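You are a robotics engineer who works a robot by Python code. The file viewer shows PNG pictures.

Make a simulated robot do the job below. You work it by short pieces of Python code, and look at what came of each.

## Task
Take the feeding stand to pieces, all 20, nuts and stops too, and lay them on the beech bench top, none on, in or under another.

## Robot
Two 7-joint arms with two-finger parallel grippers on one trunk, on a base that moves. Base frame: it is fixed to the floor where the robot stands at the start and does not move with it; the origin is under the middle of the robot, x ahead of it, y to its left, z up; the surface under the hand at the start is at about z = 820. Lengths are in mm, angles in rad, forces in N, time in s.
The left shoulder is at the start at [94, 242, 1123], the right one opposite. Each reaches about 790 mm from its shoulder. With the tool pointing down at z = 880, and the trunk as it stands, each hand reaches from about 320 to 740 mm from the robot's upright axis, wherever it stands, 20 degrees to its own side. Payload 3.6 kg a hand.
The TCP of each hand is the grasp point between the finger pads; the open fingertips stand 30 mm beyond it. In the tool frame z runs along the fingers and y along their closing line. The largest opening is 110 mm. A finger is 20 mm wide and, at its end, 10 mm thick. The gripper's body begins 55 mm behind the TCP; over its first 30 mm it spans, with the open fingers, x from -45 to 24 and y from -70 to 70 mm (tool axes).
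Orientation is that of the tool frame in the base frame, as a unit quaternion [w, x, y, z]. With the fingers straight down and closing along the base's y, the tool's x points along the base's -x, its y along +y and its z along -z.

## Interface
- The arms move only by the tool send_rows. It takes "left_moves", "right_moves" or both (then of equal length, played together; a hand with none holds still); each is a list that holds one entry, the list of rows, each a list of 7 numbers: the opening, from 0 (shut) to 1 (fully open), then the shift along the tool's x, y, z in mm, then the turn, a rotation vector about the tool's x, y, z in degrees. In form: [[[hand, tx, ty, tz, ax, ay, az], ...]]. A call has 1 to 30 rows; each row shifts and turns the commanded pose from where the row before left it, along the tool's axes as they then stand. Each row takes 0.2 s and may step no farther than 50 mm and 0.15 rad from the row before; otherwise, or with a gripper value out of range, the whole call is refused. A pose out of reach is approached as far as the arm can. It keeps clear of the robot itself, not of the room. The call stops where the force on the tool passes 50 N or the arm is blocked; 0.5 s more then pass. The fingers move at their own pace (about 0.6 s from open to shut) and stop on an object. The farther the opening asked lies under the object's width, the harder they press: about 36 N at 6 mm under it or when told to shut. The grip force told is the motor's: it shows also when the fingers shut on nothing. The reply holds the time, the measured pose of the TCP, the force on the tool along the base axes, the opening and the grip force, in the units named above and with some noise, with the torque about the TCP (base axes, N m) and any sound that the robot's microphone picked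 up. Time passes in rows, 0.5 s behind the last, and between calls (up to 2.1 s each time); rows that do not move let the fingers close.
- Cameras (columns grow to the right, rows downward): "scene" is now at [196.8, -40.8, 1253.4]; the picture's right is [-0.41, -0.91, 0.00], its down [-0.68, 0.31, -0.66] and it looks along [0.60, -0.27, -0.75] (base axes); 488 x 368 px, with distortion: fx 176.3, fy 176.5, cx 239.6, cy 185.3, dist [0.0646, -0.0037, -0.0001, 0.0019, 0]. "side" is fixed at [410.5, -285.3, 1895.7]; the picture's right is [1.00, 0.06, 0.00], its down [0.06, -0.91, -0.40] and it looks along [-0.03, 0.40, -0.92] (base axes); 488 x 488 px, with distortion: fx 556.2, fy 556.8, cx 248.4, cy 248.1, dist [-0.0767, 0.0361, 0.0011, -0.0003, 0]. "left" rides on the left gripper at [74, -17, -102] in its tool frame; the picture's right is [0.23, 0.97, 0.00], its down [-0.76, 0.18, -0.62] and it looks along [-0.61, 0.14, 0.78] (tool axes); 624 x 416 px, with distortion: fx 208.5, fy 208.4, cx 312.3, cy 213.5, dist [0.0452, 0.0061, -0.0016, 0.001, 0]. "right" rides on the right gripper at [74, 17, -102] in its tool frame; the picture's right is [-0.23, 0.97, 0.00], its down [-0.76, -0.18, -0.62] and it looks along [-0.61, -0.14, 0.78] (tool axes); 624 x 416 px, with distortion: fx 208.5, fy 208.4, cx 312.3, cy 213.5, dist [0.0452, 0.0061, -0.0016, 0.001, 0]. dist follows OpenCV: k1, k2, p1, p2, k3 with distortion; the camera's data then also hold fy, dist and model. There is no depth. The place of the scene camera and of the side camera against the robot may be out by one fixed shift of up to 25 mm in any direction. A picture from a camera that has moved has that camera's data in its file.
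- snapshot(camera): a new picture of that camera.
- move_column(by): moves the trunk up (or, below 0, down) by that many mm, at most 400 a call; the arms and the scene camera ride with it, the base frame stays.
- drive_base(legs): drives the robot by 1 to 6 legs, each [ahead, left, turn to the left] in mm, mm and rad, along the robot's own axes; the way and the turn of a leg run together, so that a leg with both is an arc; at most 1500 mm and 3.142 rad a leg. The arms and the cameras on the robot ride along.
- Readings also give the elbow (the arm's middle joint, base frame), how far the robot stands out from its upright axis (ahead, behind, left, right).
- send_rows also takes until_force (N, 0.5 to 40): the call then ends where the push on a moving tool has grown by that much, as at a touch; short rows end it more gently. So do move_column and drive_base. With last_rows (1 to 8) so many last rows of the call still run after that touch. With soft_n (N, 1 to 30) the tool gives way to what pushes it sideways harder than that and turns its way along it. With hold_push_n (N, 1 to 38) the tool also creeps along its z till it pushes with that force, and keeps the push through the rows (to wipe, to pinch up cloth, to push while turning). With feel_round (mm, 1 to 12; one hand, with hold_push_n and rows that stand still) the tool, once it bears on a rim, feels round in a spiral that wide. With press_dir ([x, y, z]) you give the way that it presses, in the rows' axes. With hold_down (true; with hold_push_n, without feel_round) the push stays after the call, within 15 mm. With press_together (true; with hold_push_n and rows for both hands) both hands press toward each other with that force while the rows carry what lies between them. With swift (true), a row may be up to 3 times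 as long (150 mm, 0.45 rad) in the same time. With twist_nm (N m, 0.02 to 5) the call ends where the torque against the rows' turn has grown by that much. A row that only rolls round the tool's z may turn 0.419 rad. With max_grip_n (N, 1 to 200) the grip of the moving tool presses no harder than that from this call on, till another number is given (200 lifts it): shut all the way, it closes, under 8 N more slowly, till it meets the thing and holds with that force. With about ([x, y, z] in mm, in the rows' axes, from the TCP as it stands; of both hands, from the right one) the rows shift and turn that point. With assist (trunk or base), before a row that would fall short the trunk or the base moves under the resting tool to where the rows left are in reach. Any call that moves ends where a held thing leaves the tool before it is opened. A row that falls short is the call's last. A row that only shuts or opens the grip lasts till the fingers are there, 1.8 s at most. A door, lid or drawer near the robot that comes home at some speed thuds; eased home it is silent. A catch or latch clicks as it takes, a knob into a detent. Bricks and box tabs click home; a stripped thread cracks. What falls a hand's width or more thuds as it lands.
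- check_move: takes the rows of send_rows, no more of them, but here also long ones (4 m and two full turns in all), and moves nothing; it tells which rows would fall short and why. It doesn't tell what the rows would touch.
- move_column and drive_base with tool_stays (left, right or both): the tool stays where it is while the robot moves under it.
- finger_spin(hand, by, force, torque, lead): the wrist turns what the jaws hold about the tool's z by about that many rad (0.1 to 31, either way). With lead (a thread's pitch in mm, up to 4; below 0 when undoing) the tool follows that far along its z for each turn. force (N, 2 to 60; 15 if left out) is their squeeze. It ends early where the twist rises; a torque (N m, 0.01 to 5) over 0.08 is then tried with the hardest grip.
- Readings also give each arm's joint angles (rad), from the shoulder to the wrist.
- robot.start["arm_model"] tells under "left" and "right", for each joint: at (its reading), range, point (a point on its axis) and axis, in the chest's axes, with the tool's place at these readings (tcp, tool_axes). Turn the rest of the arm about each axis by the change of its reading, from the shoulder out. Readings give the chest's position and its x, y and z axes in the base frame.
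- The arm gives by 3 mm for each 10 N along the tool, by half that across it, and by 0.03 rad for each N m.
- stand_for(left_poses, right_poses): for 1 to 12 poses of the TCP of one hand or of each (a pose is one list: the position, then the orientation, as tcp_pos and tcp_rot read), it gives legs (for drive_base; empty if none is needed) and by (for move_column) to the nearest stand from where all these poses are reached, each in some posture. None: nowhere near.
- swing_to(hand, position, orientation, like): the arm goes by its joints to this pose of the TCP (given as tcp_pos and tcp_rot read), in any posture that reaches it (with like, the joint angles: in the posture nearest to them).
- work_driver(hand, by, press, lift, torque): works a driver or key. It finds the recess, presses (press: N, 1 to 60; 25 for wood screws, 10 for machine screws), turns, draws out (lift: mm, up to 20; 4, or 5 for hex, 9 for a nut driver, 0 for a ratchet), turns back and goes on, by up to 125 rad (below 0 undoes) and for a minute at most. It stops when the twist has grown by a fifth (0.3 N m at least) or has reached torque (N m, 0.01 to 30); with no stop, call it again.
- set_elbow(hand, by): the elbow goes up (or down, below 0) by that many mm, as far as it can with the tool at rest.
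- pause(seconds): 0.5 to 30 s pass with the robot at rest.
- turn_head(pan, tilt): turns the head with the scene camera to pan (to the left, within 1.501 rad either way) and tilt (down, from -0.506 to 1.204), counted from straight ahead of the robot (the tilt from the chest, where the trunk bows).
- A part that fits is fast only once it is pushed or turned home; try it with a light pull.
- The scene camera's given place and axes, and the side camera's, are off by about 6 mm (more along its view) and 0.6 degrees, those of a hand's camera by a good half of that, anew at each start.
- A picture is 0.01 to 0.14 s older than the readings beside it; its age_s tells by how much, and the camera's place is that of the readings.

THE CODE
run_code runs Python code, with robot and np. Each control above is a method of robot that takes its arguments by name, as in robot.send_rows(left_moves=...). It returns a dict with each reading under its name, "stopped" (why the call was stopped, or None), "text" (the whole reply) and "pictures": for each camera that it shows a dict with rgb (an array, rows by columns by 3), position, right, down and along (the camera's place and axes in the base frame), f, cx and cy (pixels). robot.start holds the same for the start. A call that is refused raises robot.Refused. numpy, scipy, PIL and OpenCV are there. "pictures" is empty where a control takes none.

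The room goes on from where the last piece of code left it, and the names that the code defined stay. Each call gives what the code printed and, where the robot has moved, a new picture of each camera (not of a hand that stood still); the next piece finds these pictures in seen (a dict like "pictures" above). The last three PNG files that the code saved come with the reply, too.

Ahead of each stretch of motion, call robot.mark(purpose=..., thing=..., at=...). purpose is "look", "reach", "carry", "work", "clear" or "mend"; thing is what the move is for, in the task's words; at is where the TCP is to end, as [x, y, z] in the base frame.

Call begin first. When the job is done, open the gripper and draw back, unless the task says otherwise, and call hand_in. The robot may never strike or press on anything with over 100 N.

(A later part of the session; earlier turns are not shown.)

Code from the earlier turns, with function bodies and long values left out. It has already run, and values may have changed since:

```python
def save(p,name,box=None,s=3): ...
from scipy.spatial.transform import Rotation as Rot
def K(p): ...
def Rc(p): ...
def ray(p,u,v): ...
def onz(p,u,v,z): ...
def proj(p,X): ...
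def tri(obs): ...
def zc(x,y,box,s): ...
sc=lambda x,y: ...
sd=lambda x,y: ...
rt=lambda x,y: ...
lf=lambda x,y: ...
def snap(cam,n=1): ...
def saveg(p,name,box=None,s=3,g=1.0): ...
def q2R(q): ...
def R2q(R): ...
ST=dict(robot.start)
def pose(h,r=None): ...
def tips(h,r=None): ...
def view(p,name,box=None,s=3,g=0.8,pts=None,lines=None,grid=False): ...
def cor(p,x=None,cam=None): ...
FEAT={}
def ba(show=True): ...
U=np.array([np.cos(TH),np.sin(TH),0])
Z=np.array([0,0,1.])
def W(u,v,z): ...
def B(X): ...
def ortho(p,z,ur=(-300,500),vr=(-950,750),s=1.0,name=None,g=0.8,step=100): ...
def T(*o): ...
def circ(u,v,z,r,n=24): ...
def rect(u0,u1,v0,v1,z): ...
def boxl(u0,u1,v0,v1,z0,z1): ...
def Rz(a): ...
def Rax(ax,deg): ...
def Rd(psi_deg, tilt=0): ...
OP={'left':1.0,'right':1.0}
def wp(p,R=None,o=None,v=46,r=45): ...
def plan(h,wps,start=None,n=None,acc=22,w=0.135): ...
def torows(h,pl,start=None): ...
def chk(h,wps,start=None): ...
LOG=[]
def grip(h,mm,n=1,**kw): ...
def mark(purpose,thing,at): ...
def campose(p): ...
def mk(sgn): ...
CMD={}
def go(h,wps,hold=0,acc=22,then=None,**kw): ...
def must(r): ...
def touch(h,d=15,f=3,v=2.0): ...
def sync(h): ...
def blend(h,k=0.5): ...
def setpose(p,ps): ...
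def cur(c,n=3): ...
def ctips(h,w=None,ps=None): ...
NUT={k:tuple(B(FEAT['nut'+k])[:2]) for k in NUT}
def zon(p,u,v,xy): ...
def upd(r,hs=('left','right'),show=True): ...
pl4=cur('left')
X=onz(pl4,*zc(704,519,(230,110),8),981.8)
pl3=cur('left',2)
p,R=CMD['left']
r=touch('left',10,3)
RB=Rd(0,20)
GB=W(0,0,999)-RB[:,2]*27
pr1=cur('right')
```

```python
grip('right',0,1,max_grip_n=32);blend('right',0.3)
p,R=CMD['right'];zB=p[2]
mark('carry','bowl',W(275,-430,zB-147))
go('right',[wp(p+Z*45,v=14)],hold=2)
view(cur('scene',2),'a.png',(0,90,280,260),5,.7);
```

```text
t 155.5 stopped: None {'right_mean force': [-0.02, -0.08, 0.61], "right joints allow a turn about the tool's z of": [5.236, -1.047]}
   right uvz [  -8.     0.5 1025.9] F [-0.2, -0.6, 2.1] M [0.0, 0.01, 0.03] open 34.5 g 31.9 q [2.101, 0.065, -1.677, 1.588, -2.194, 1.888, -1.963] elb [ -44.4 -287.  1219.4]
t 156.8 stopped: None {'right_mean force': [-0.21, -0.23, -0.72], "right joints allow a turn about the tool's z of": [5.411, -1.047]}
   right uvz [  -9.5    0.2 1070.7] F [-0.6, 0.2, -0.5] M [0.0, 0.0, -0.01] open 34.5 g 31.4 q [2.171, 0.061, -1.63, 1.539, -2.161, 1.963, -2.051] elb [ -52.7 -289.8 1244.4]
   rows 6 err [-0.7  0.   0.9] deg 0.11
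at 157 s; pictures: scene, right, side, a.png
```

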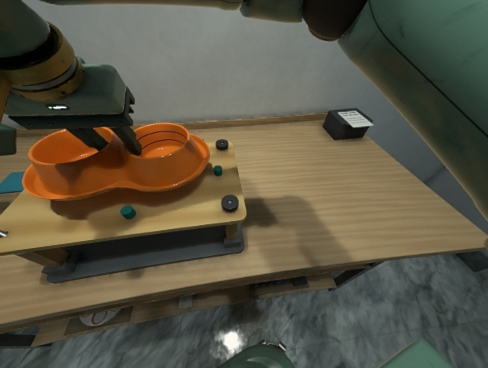

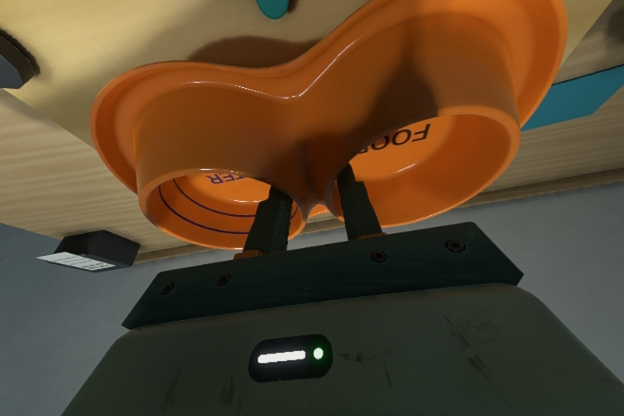

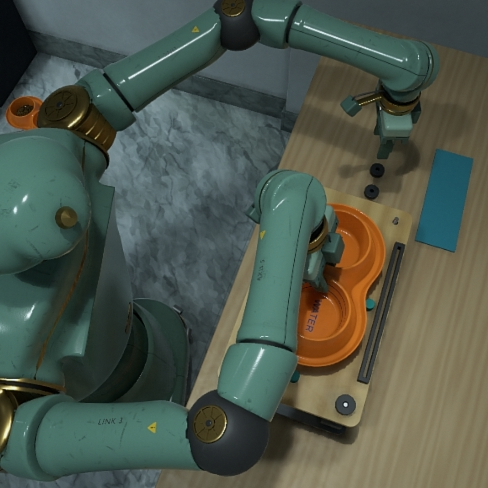

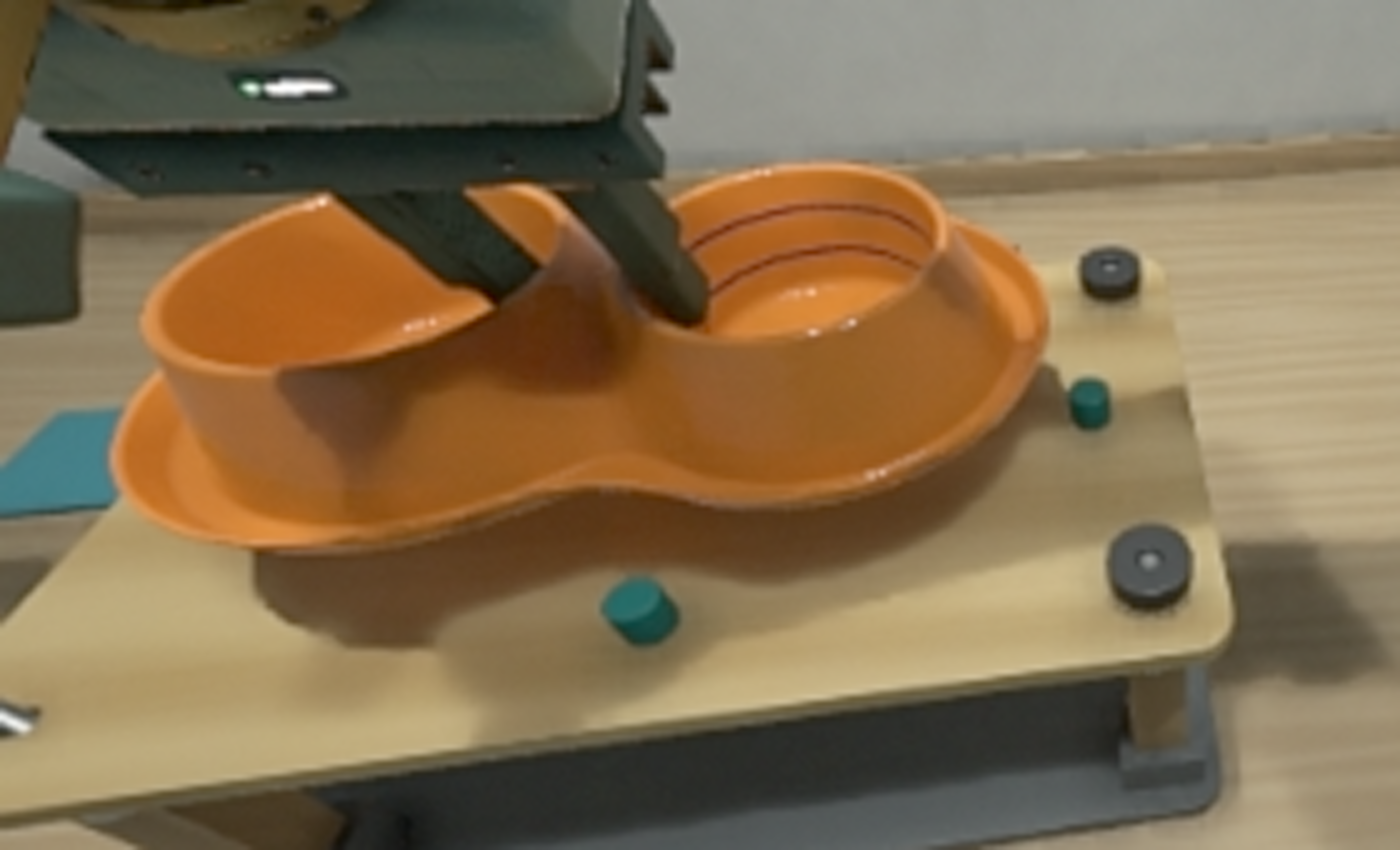

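```python
must(go('right',[wp(W(290,-405,1065),v=40,r=70),wp(W(298,-410,zB-147+7),v=40)],acc=16))
r=touch('right',16,3)
view(cur('scene',2),'a.png',(180,90,400,260),6,.7);
```

```text
t 160.4 stopped: None {'right hand out of reach, approached as far as the arm can': 'row 14 (row 14: joint 7 at its end (1 is at the shoulder); short by 34.0 mm and 0.0 rad)', "right joints allow a turn about the tool's z of": [5.934, 0.0]}
   right uvz [ 271.6 -380.5 1057.9] F [0.4, -0.7, -0.3] M [-0.01, 0.05, 0.01] open 34.6 g 31.9 q [2.342, 0.696, -2.3, 1.084, -1.613, 1.398, -3.009] elb [ -63.9 -491.  1243.3]
   rows 19 err [-26.4  29.5 173.1] deg 0.41
t 162.7 stopped: None {"right joints allow a turn about the tool's z of": [5.934, 0.0]}
   right uvz [ 271.7 -381.4 1040.7] F [-0.1, 0.4, -0.3] M [-0.02, 0.05, 0.01] open 34.6 g 32.1 q [2.286, 0.73, -2.222, 1.107, -1.693, 1.405, -2.985] elb [ -60.7 -496.2 1227.7]
   rows 9 err [-26.3  28.6 171.9] deg 0.41
at 163 s; pictures: scene, right, side, a.png
```

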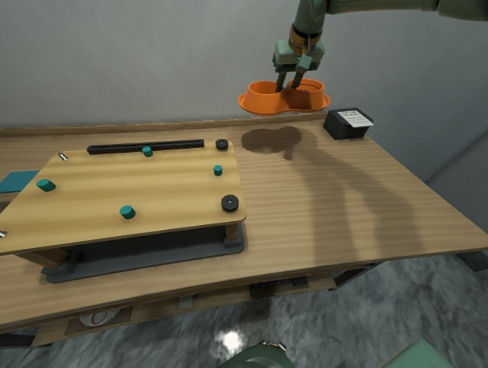

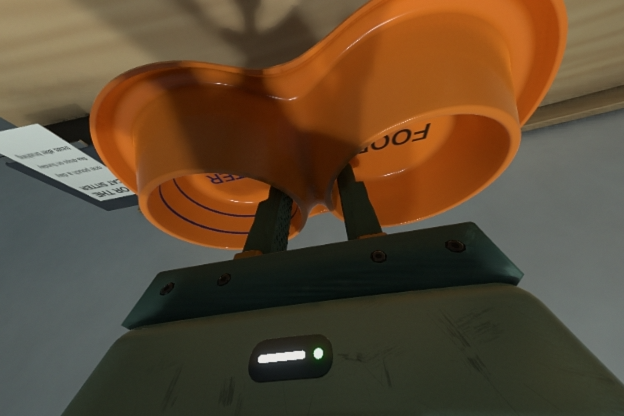

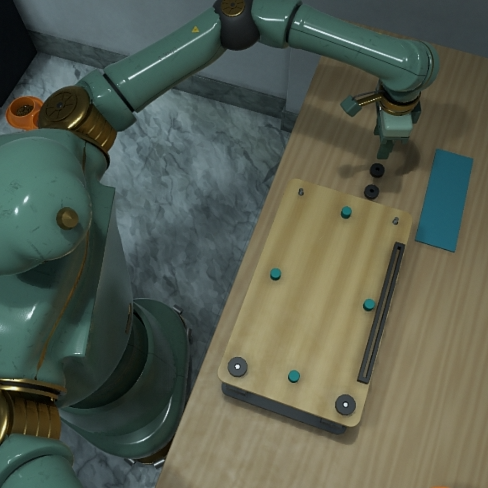

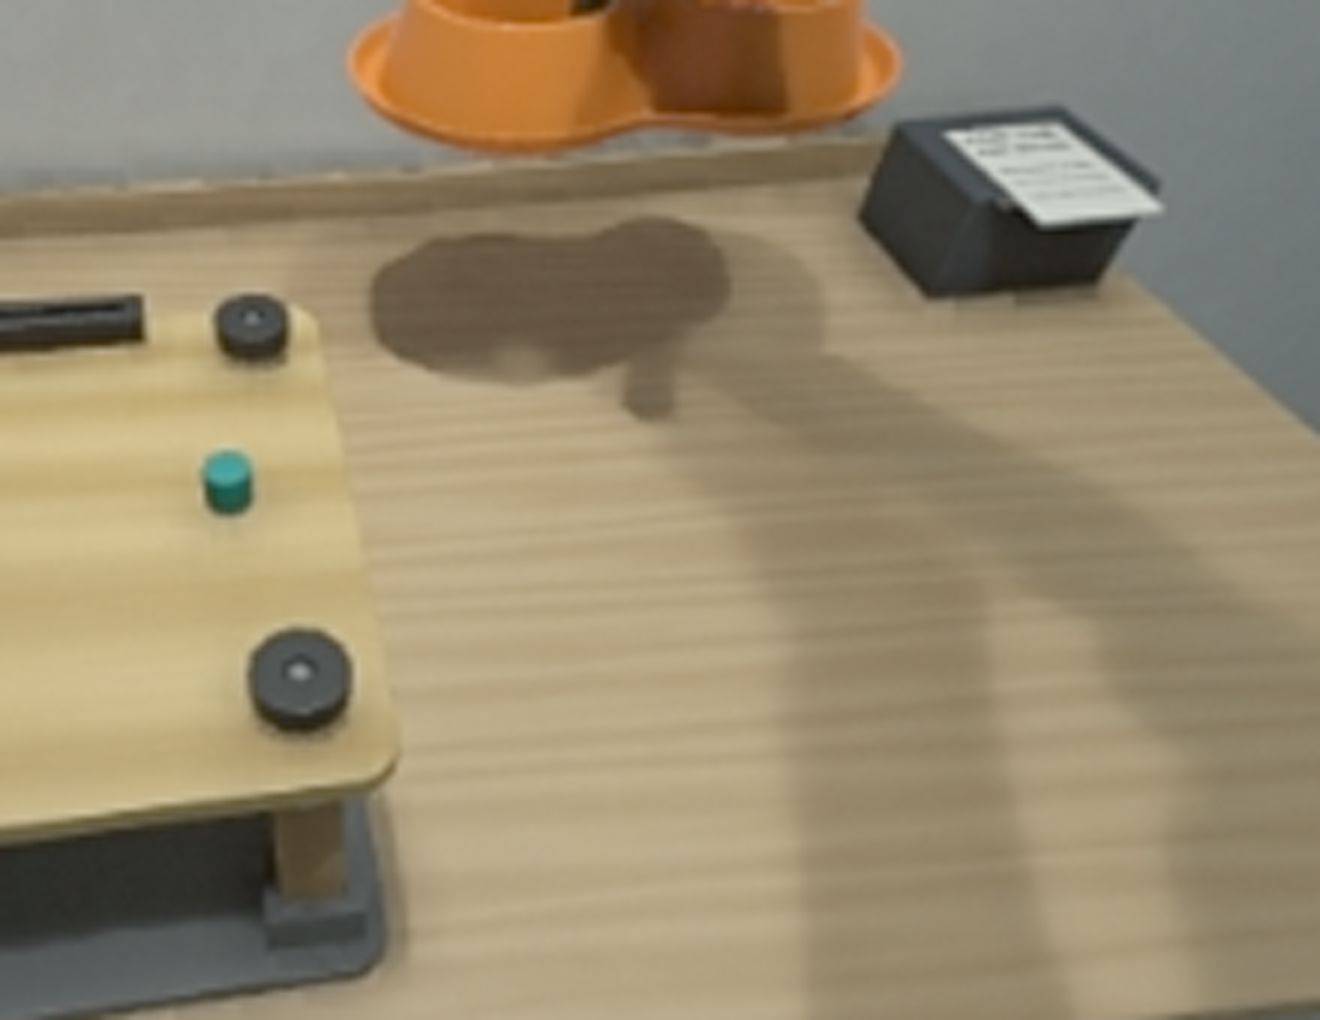

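```python
def chkpl(h,pl):
    n=len(pl)
    if n>30: pl=[pl[int(round(i))] for i in np.linspace(0,n-1,30)]
    return robot.check_move(**{h+'_moves':[torows(h,pl,CMD[h])]})['text']
def chk(h,wps):
    t=chkpl(h,plan(h,wps,CMD[h]));print(h,t);return t=='every row is in reach'
def go(h,wps,hold=0,acc=22,then=None,**kw):
    pl=plan(h,wps,CMD[h],acc=acc)
    t=chkpl(h,pl); assert t=='every row is in reach',t
    rows=torows(h,pl,CMD[h]);rows+=[[rows[-1][0],0,0,0,0,0,0]]*hold
    if then is not None: rows+=[[then/110,0,0,0,0,0,0]]
    for i in range(0,len(rows),30):
        r=robot.send_rows(**{h+'_moves':[rows[i:i+30]]},**kw);OP[h]=rows[i:i+30][-1][0]
        if 'out of reach' in r['text'] and not r['stopped']: r['stopped']='out of reach'
        upd(r,(h,))
        if r['stopped']: break
    p,R=pose(h);print('   rows',len(rows),'err',B(p)-B(pl[-1][0]),'deg %.2f'%np.degrees(Rot.from_matrix(R.T@pl[-1][1]).magnitude()))
    CMD[h]=(p,R) if r['stopped'] else pl[-1][:2]
    return r
sync('right')
for y in (0,-5,-10):
    w_=[wp(W(292,-405,960),Rd(y,20),v=40,r=40),wp(W(292,-405,zB-147+7),v=40)]
    if chk('right',w_+[wp(W(292,-405,zB-147-9))]): break
mark('carry','bowl',W(292,-405,zB-147))
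must(go('right',w_,acc=16))
r=touch('right',16,3)
view(cur('scene',2),'a.png',(180,90,400,260),6,.7);
```

```text
right every row is in reach
t 164.4 stopped: None {"right joints allow a turn about the tool's z of": [5.934, 0.0]}
   right uvz [ 290.5 -404.2  884.4] F [0.5, -0.6, -0.6] M [0.05, 0.02, 0.04] open 34.6 g 32.0 q [1.927, 0.733, -2.152, 0.977, -1.67, 1.089, -2.92] elb [ -38.8 -494.7 1145.3]
   rows 7 err [-1.5  0.8 -0.4] deg 0.37
t 166.3 stopped: stopped in row 7 (right hand): the force on the tool changed by as much as was asked; the commanded pose now lies on the row's line, as far along as the tool got {"right joints allow a turn about the tool's z of": [5.934, 0.0]}
   right uvz [ 291.8 -404.7  876.1] F [1.1, -0.1, -0.2] M [0.1, -0.02, -0.03] open 34.6 g 31.7 q [1.908, 0.728, -2.147, 0.963, -1.665, 1.075, -2.92] elb [ -36.1 -489.8 1142.1]
   rows 9 err [-0.2  0.3  7.3] deg 0.37
at 166 s; pictures: scene, right, side, a.png
```

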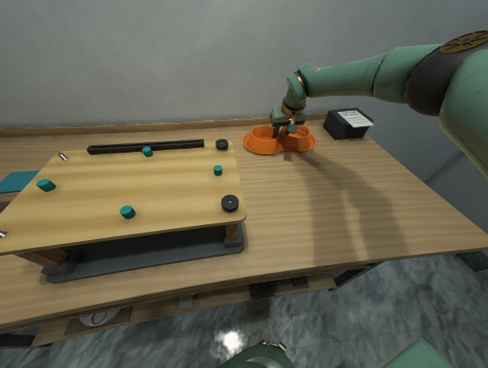

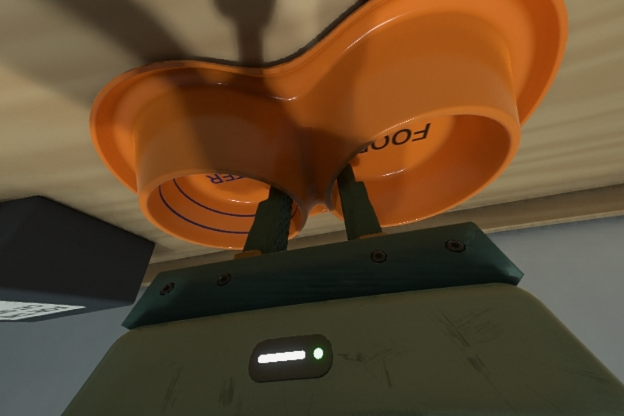

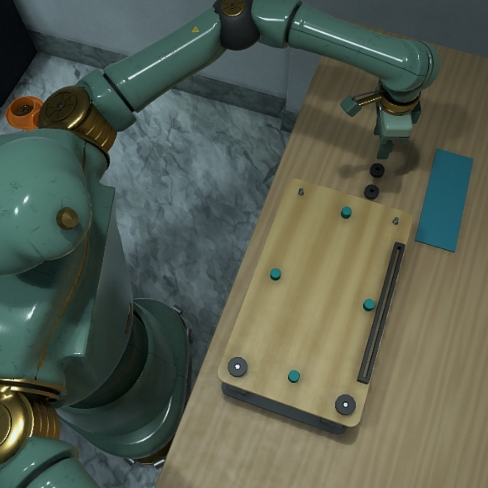

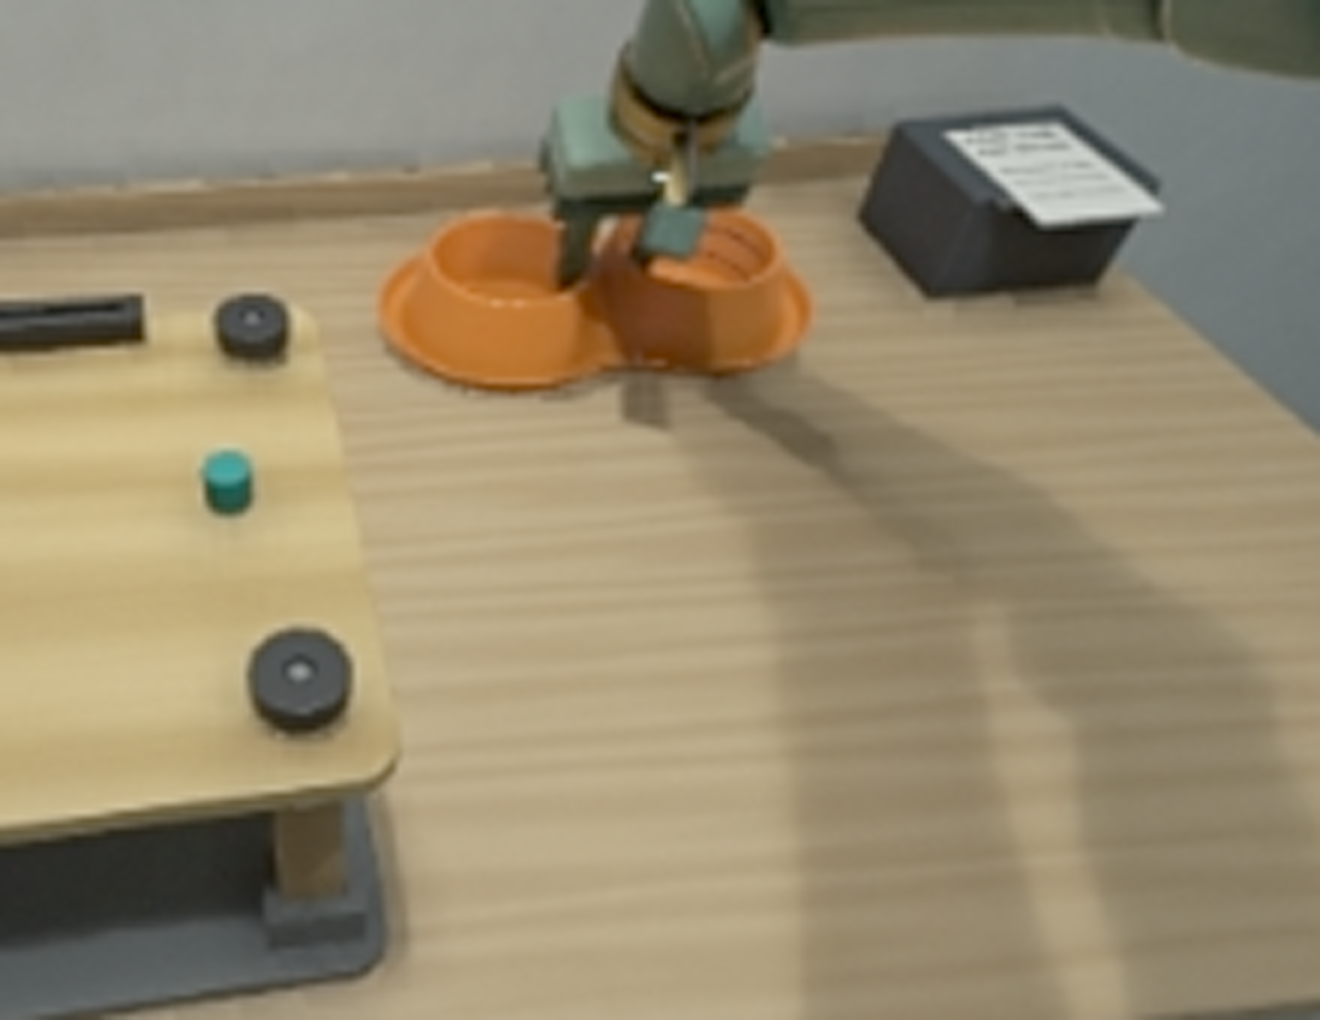

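```python
p,R=CMD['right']
mark('clear','bowl',p+Z*60)
grip('right',52);blend('right')
mark('reach','rear right nut',W(*NUT['BR'],1000))
must(go('right',[wp(p+Z*60-U*8,v=30,r=20),wp(W(190,-310,1045),Rd(-75),r=70),wp(W(*NUT['BR'],1045),Rd(-148),r=20),wp(W(*NUT['BR'],1022),Rd(-158),v=15)]))
blend('right',0.4)
pr2=cur('right');view(pr2,'a.png',(230,110,400,240),8,.6,pts=ctips('right',54),lines=[circ(*NUT['BR'],981.8,r) for r in (16,3.5)])
view(pr2,'b.png',(0,0,624,260),2.5,.6,pts=np.array(list(FEAT.values())));
```

```text
t 166.8 stopped: None {'right_mean force': [-0.18, 0.2, -0.11], "right joints allow a turn about the tool's z of": [5.934, 0.0]}
   right uvz [ 291.4 -404.4  876.3] F [0.7, 0.1, -0.1] M [0.01, 0.03, -0.02] open 52.2 g 0.1 q [1.908, 0.728, -2.147, 0.967, -1.667, 1.077, -2.92] elb [ -36.6 -492.5 1140.8]
t 172.2 stopped: None {"right joints allow a turn about the tool's z of": [2.793, -3.142]}
   right uvz [  89.2 -173.1 1022.6] F [-0.1, -0.1, -0.2] M [0.0, 0.02, 0.01] open 52.2 g 0.0 q [2.211, 0.517, -1.934, 1.531, -1.728, 1.754, 0.269] elb [ -41.9 -433.4 1238.4]
   rows 25 err [-0.9 -1.3  0.6] deg 0.30
at 172 s; pictures: scene, right, side, a.png, b.png
```

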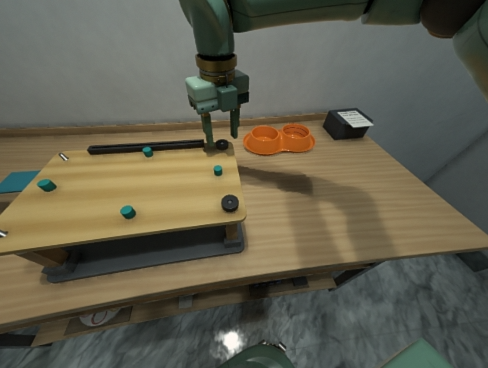

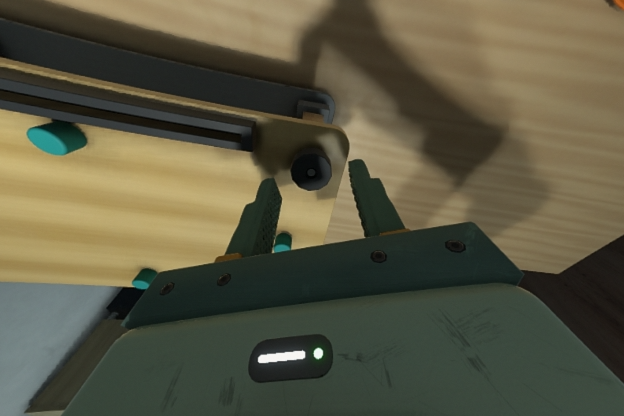

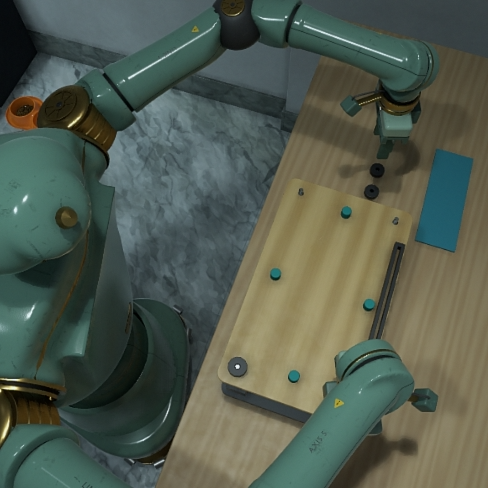

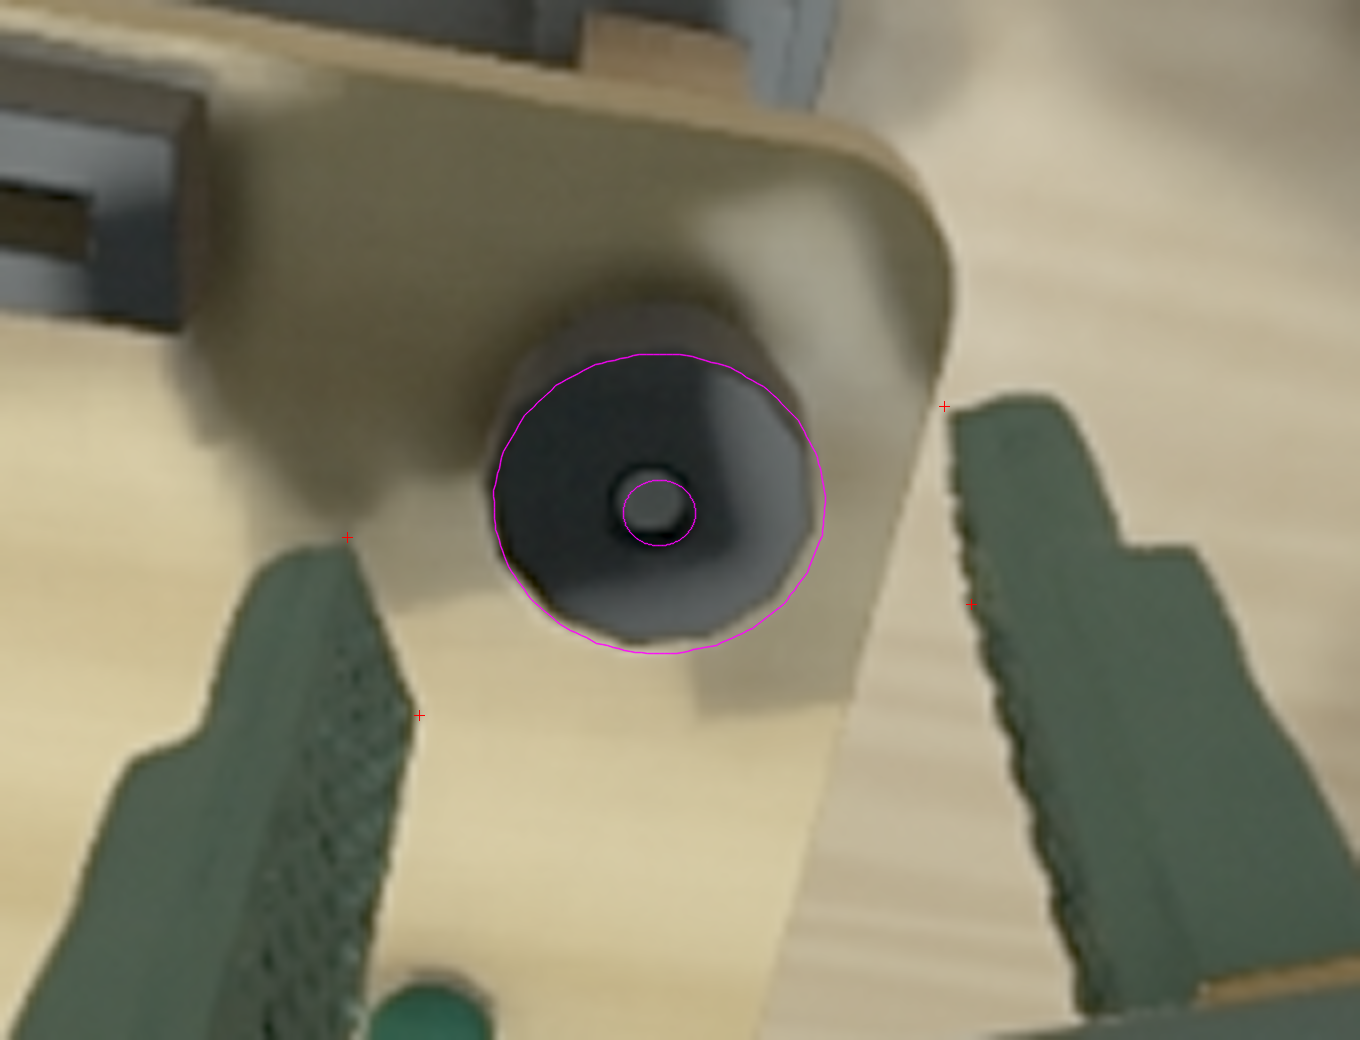

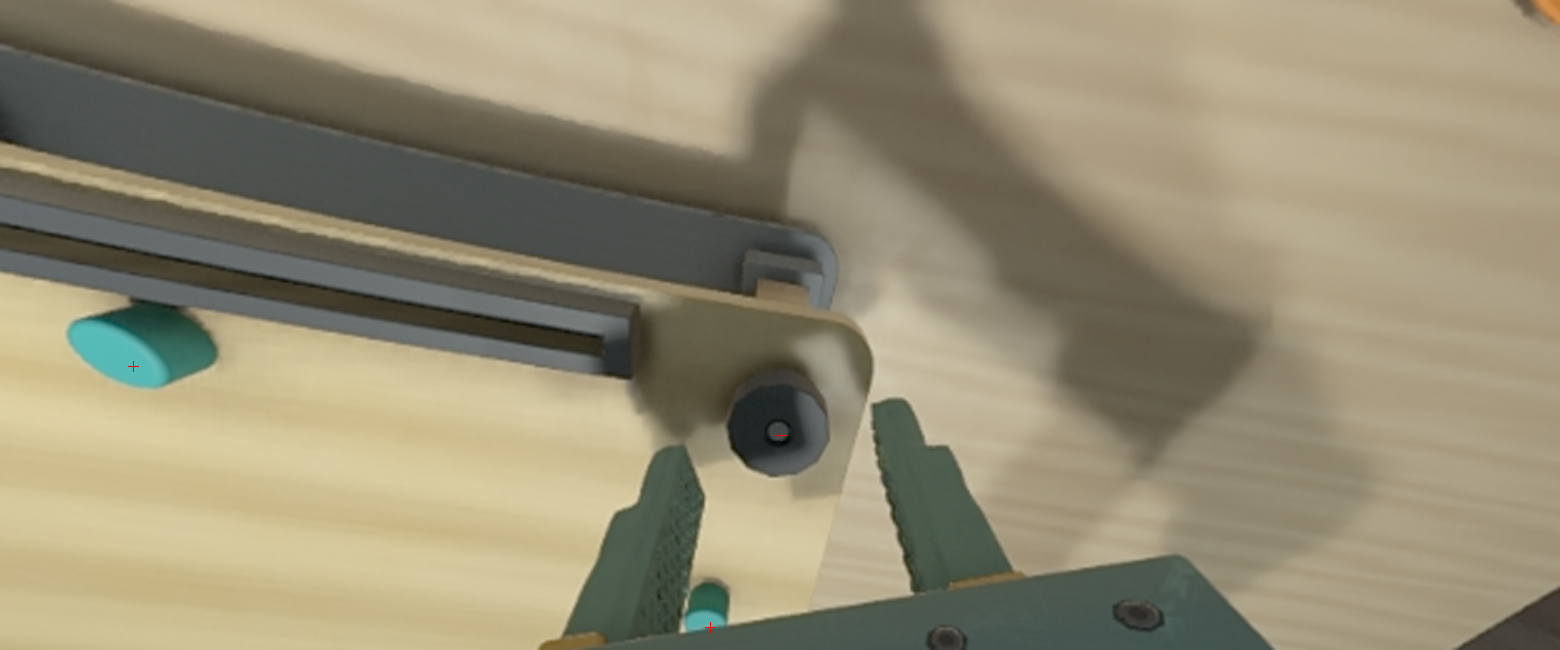

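```python
X=onz(pr2,*zc(651,503,(230,110),8),981.8);print(B(X))
must(go('right',[wp([X[0],X[1],1000],o=46,v=12)]))
mark('work','rear right nut',[X[0],X[1],1011])
r=upd(robot.finger_spin(hand='right',by=-31,force=20,torque=0.6,lead=-1.5),('right',))
sync('right');pr3=cur('right',2)
view(pr3,'a.png',(200,80,440,250),5,.6,lines=[circ(*NUT['BR'],981.8,15.5),rect(-120,120,-200,200,967)]);
```

```text
[  91.  -170.9  981.8]
t 173.1 stopped: None {"right joints allow a turn about the tool's z of": [2.793, -3.316]}
   right uvz [  90.3 -171.2 1000.9] F [0.0, -0.2, -0.6] M [0.03, 0.01, 0.01] open 46.3 g 0.0 q [2.166, 0.518, -1.939, 1.539, -1.745, 1.71, 0.298] elb [ -36.3 -432.4 1223.6]
   rows 3 err [-0.7 -0.2  0.9] deg 0.18
t 235.4 stopped: it has come off its thread and is still held {'fingers rolled': -28.1, 'strokes': 10}
   right uvz [  90.5 -171.7 1011.4] F [-0.6, 0.1, 0.1] M [-0.01, 0.0, 0.01] open 30.5 g 18.0 q [2.194, 0.499, -1.95, 1.515, -1.731, 1.745, -2.676] elb [ -36.5 -425.2 1232.9]
at 235 s; pictures: scene, right, side, a.png
```

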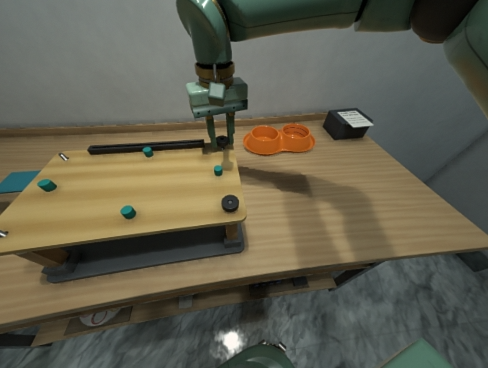

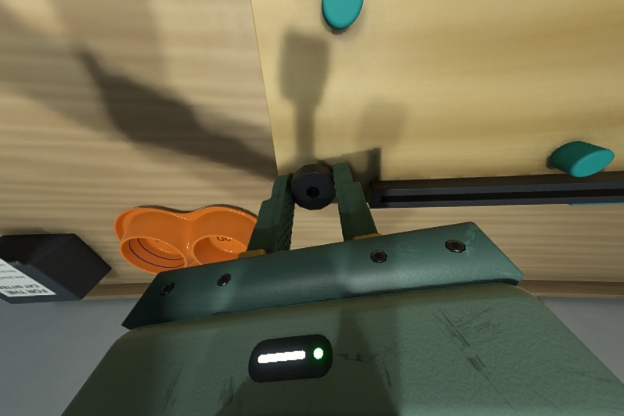

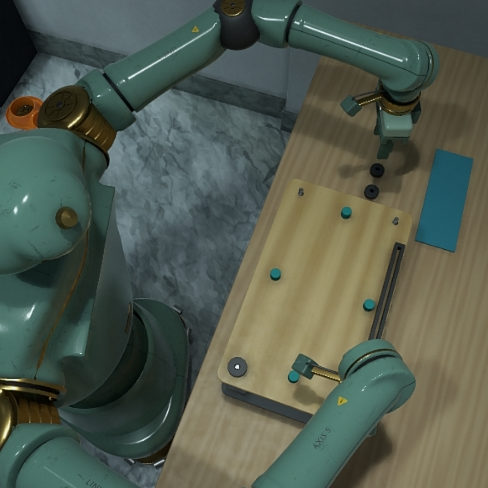

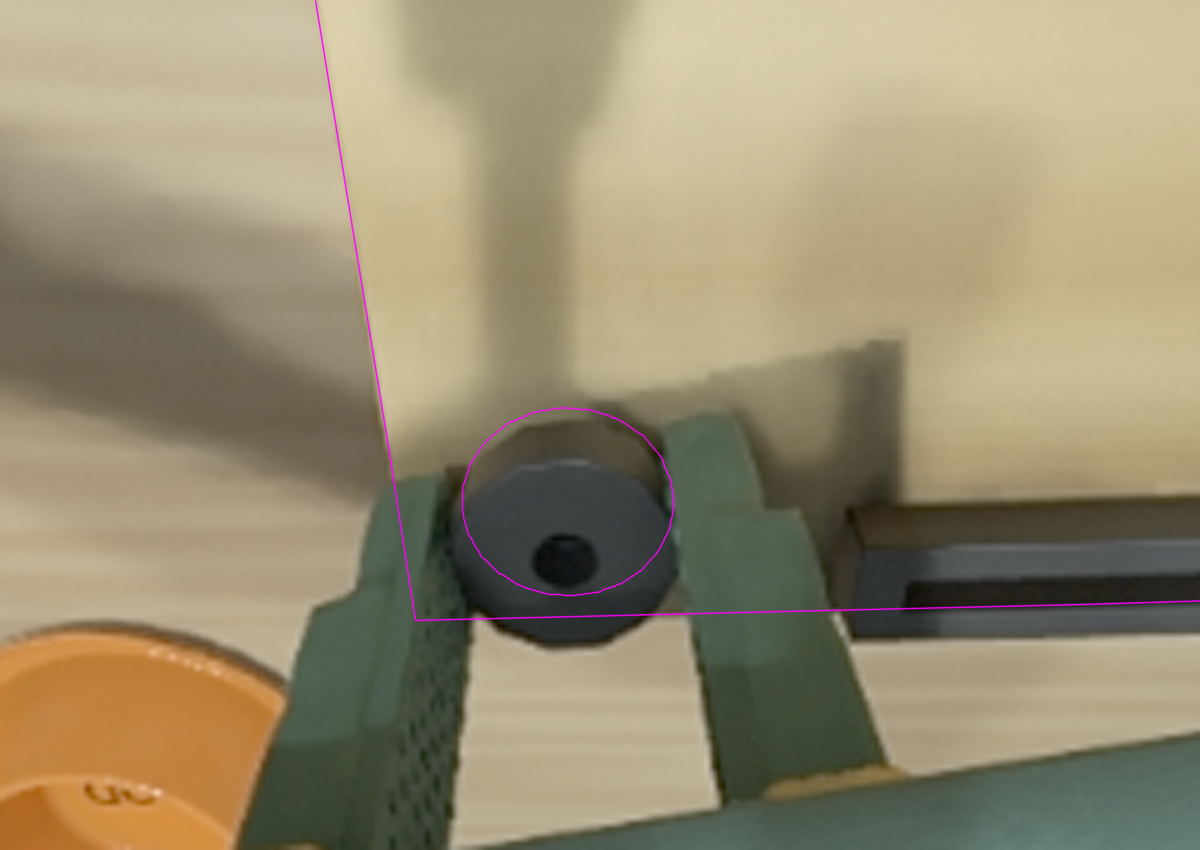

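```python
OP['right']=0.0
p,R=CMD['right']
mark('carry','rear right nut',W(170,-590,852))
must(go('right',[wp(p+Z*25,v=12,r=10),wp(W(125,-350,1025),Rd(-35),r=80),wp(W(170,-590,950),Rd(-70),r=60),wp(W(170,-590,857),Rd(-80))],max_grip_n=20))
r=touch('right',12,3);assert r['stopped'] and abs(ST['right_tcp_pos'][2]-852)<3
mark('clear','rear right nut',W(170,-590,852))
grip('right',46);blend('right')
mark('reach','front right nut',W(*NUT['FR'],1000))
must(go('right',[wp(W(165,-585,950),r=70),wp(W(10,-330,1050),Rd(-110),r=80),wp(W(*NUT['FR'],1050),Rd(-130),r=20),wp(W(*NUT['FR'],1022),v=15)]))
blend('right',0.4)
pr2=cur('right');view(pr2,'a.png',(230,110,400,240),8,.6,pts=ctips('right',48),lines=[circ(*NUT['FR'],981.8,r) for r in (16,3.5)]);
```

```text
t 239.2 stopped: None {"right joints allow a turn about the tool's z of": [5.061, -0.873]}
   right uvz [ 172.3 -591.6  857.1] F [-0.6, -0.2, 0.6] M [-0.02, -0.02, 0.01] open 30.5 g 18.1 q [1.888, 1.143, -2.061, 1.047, -1.761, 1.494, -2.047] elb [-109.1 -597.2 1126.5]
   rows 17 err [ 2.3 -1.6  0.1] deg 0.22
t 240.7 stopped: stopped in row 5 (right hand): the force on the tool changed by as much as was asked; the commanded pose now lies on the row's line, as far along as the tool got {"right joints allow a turn about the tool's z of": [5.061, -0.873]}
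   right uvz [ 171.1 -590.1  853.3] F [0.0, -0.5, 1.9] M [0.04, 0.04, 0.0] open 30.5 g 18.0 q [1.901, 1.131, -2.11, 1.04, -1.719, 1.461, -2.04] elb [-105.7 -595.8 1127.6]
   rows 7 err [ 1.1 -0.1  8.3] deg 0.22
t 241.3 stopped: None {'right_mean force': [-0.2, 0.18, 0.33], "right joints allow a turn about the tool's z of": [5.061, -0.873]}
   right uvz [ 170.5 -589.2  850.4] F [0.2, 0.4, -0.7] M [-0.01, 0.02, -0.02] open 46.5 g 0.0 q [1.901, 1.133, -2.11, 1.045, -1.721, 1.461, -2.037] elb [-101.2 -596.6 1129.3]
t 245.1 stopped: None {"right joints allow a turn about the tool's z of": [3.142, -3.316]}
   right uvz [ -91.7 -171.6 1024.3] F [0.6, 0.7, -0.2] M [-0.01, -0.01, 0.01] open 46.5 g 0.1 q [2.15, 0.613, -1.646, 2.199, -1.813, 1.819, 0.391] elb [ -43.5 -459.4 1222.9]
   rows 17 err [-1.5  0.3  2.3] deg 0.33
at 245 s; pictures: scene, right, side, a.png
```

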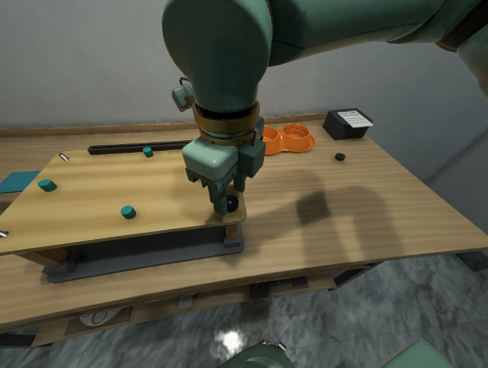

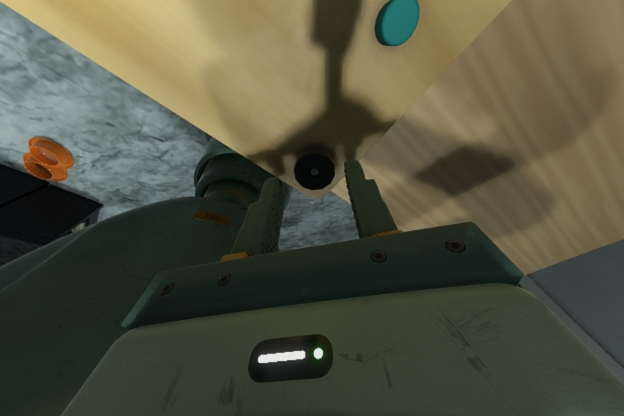

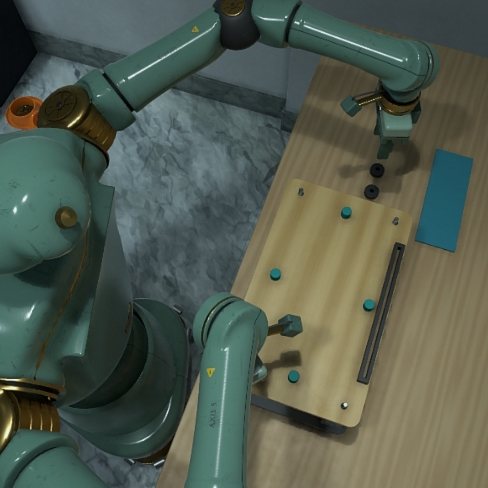

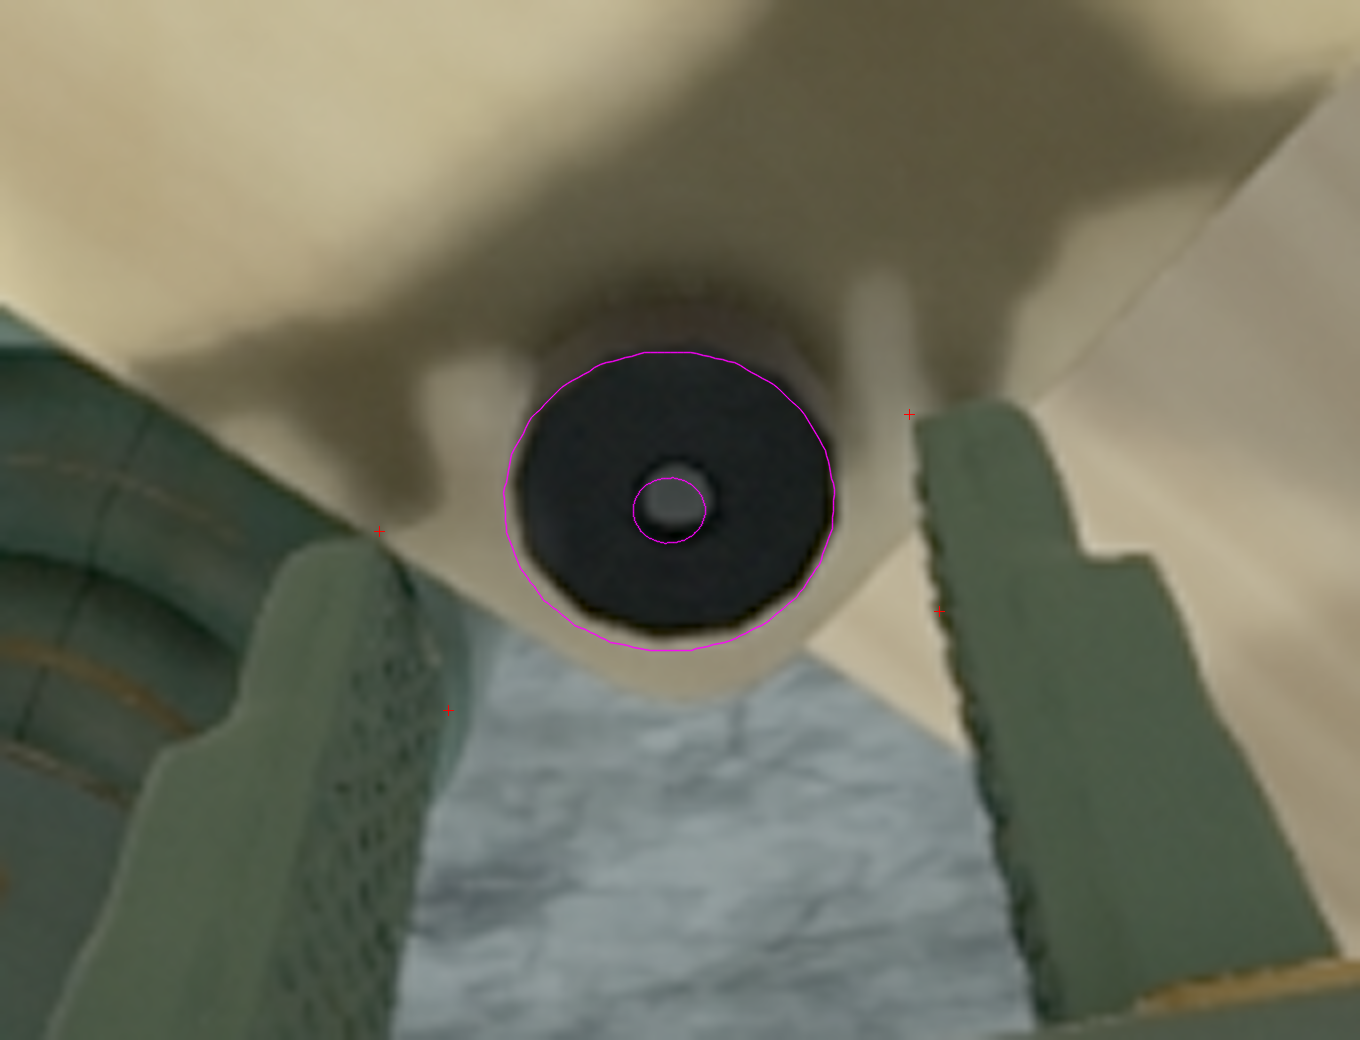

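```python
X=onz(pr2,*zc(675,497,(230,110),8),981.0);print(B(X))
must(go('right',[wp([X[0],X[1],1000],o=46,v=12)]))
mark('work','front right nut',[X[0],X[1],1011])
r=upd(robot.finger_spin(hand='right',by=-31,force=20,torque=0.6,lead=-1.5),('right',))
sync('right');pr3=cur('right',2)
view(pr3,'a.png',(200,80,440,250),5,.6,lines=[circ(*NUT['FR'],981.8,15.5),rect(-120,120,-200,200,967)]);
```

```text
[ -89.1 -171.8  981. ]
t 246.0 stopped: None {"right joints allow a turn about the tool's z of": [3.142, -3.316]}
   right uvz [ -89.  -172.1 1000.2] F [-0.2, 0.2, -0.2] M [0.02, 0.0, 0.03] open 46.5 g 0.0 q [2.119, 0.614, -1.693, 2.213, -1.845, 1.763, 0.421] elb [ -37.7 -457.6 1214.2]
   rows 3 err [ 0.1 -0.4  0.2] deg 0.20
t 306.1 stopped: it has come off its thread and is still held {'fingers rolled': -28.1, 'strokes': 10}
   right uvz [ -89.  -172.4 1011.2] F [-0.6, 0.2, -0.4] M [0.03, 0.02, 0.0] open 30.4 g 18.2 q [2.203, 0.597, -1.745, 2.197, -1.772, 1.724, -2.553] elb [ -43.6 -454.9 1233.5]
at 306 s; pictures: scene, right, side, a.png
```

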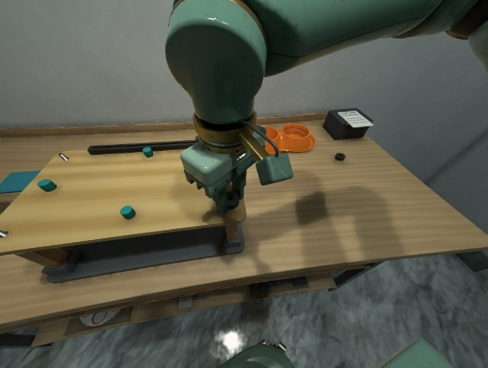

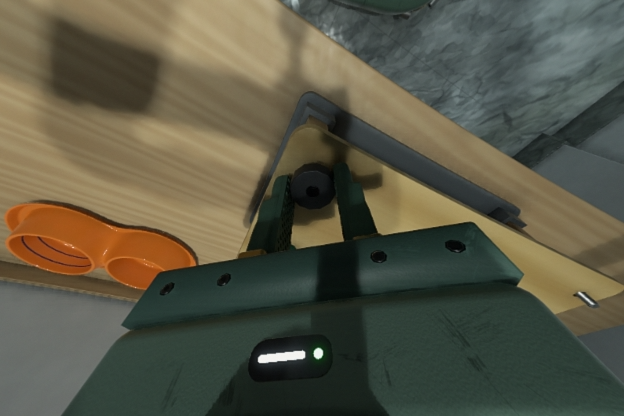

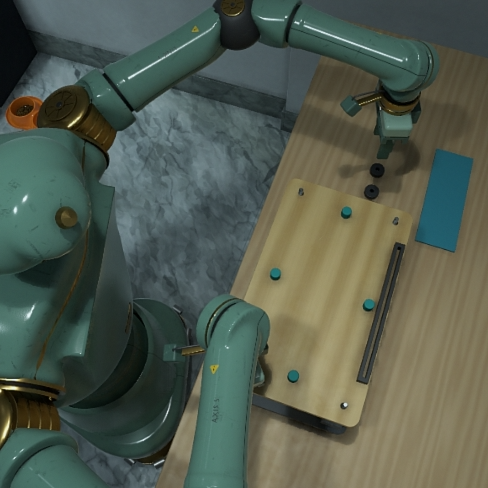

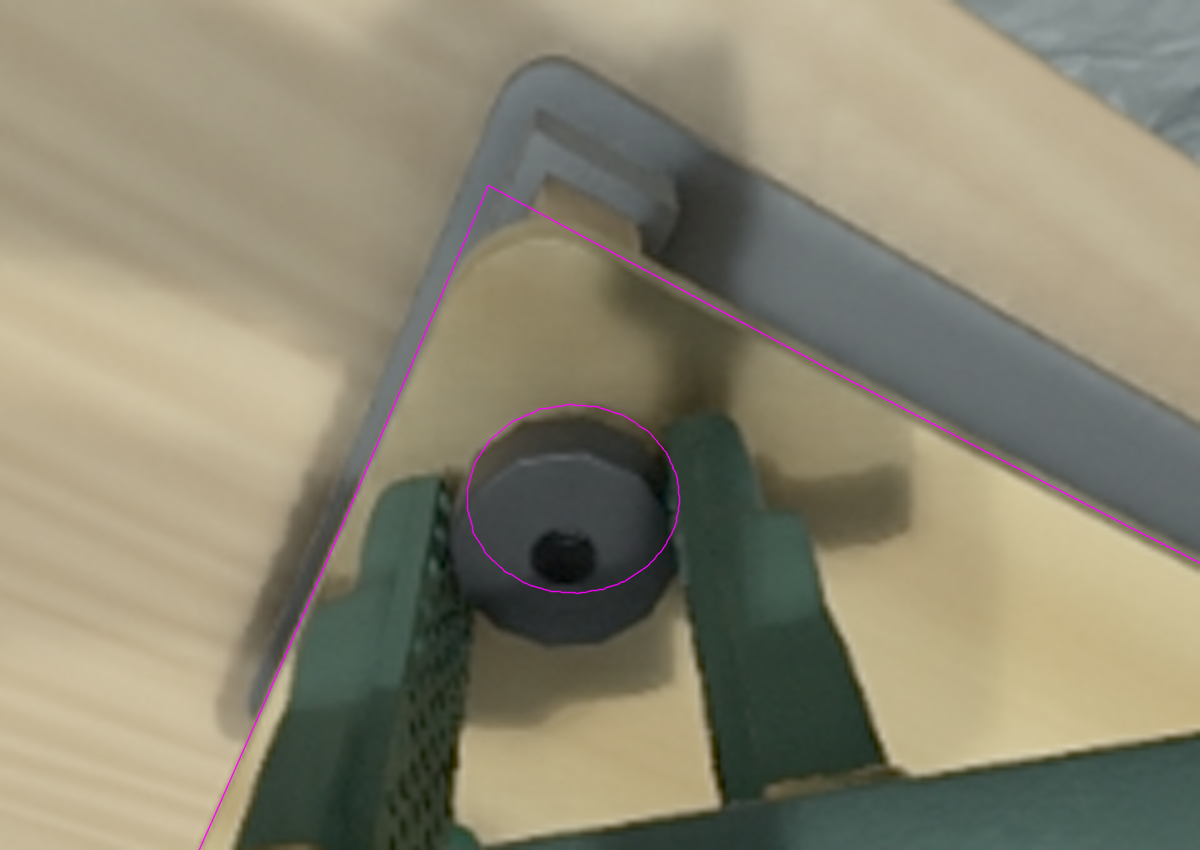

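```python
OP['right']=0.0
p,R=CMD['right']
mark('carry','front right nut',W(170,-535,852))
must(go('right',[wp(p+Z*25,v=12,r=10),wp(W(30,-340,1025),Rd(-5),r=80),wp(W(170,-535,950),Rd(-50),r=60),wp(W(170,-535,857),Rd(-62))],max_grip_n=20))
r=touch('right',12,3);assert r['stopped'] and abs(ST['right_tcp_pos'][2]-852)<3
mark('clear','front right nut',W(170,-535,852))
grip('right',42);blend('right')
STOP={k:tuple(B(FEAT['stop'+k])[:2]) for k in 'LRFB'}
mark('reach','right stop',W(*STOP['R'],1000))
must(go('right',[wp(W(165,-530,950),r=70),wp(W(60,-300,1050),Rd(-50),36,r=80),wp(W(*STOP['R'],1050),Rd(-40),r=20),wp(W(*STOP['R'],1022),v=15)]))
blend('right',0.3)
pr2=cur('right');view(pr2,'a.png',(230,110,400,240),8,.6,pts=ctips('right',38),lines=[circ(*STOP['R'],983.5,8.5)]);
```

```text
t 310.1 stopped: None {"right joints allow a turn about the tool's z of": [5.236, -0.698]}
   right uvz [ 169.2 -535.   858.3] F [-1.0, -0.3, 0.0] M [-0.05, -0.03, 0.01] open 30.4 g 17.6 q [1.868, 1.129, -1.984, 1.206, -1.857, 1.517, -2.18] elb [-103.3 -593.2 1126.6]
   rows 18 err [-0.8 -0.   1.3] deg 0.16
t 311.7 stopped: stopped in row 6 (right hand): the force on the tool changed by as much as was asked; the commanded pose now lies on the row's line, as far along as the tool got {"right joints allow a turn about the tool's z of": [5.236, -0.698]}
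   right uvz [ 170.1 -534.6  852.9] F [0.0, -0.1, 0.1] M [0.01, 0.0, -0.01] open 30.6 g 18.1 q [1.852, 1.122, -1.981, 1.196, -1.85, 1.503, -2.178] elb [-101.4 -592.  1124.3]
   rows 7 err [0.1 0.4 7.9] deg 0.12
t 312.2 stopped: None {'right_mean force': [0.05, 0.09, 0.07], "right joints allow a turn about the tool's z of": [5.236, -0.698]}
   right uvz [ 170.4 -534.4  851.1] F [0.4, -0.1, -0.2] M [-0.02, 0.01, -0.03] open 41.7 g 0.2 q [1.848, 1.119, -1.981, 1.19, -1.847, 1.503, -2.18] elb [-100.5 -592.2 1123.2]
t 315.6 stopped: None {"right joints allow a turn about the tool's z of": [5.061, -1.571]}
   right uvz [  -2.1 -156.5 1021. ] F [-1.1, 0.5, 0.0] M [0.02, 0.01, 0.01] open 35.7 g 0.0 q [2.117, 0.572, -1.709, 1.873, -1.881, 1.862, -1.478] elb [ -34.7 -445.7 1213.2]
   rows 15 err [-2.1 -0.1 -1. ] deg 0.40
at 316 s; pictures: scene, right, side, a.png
```

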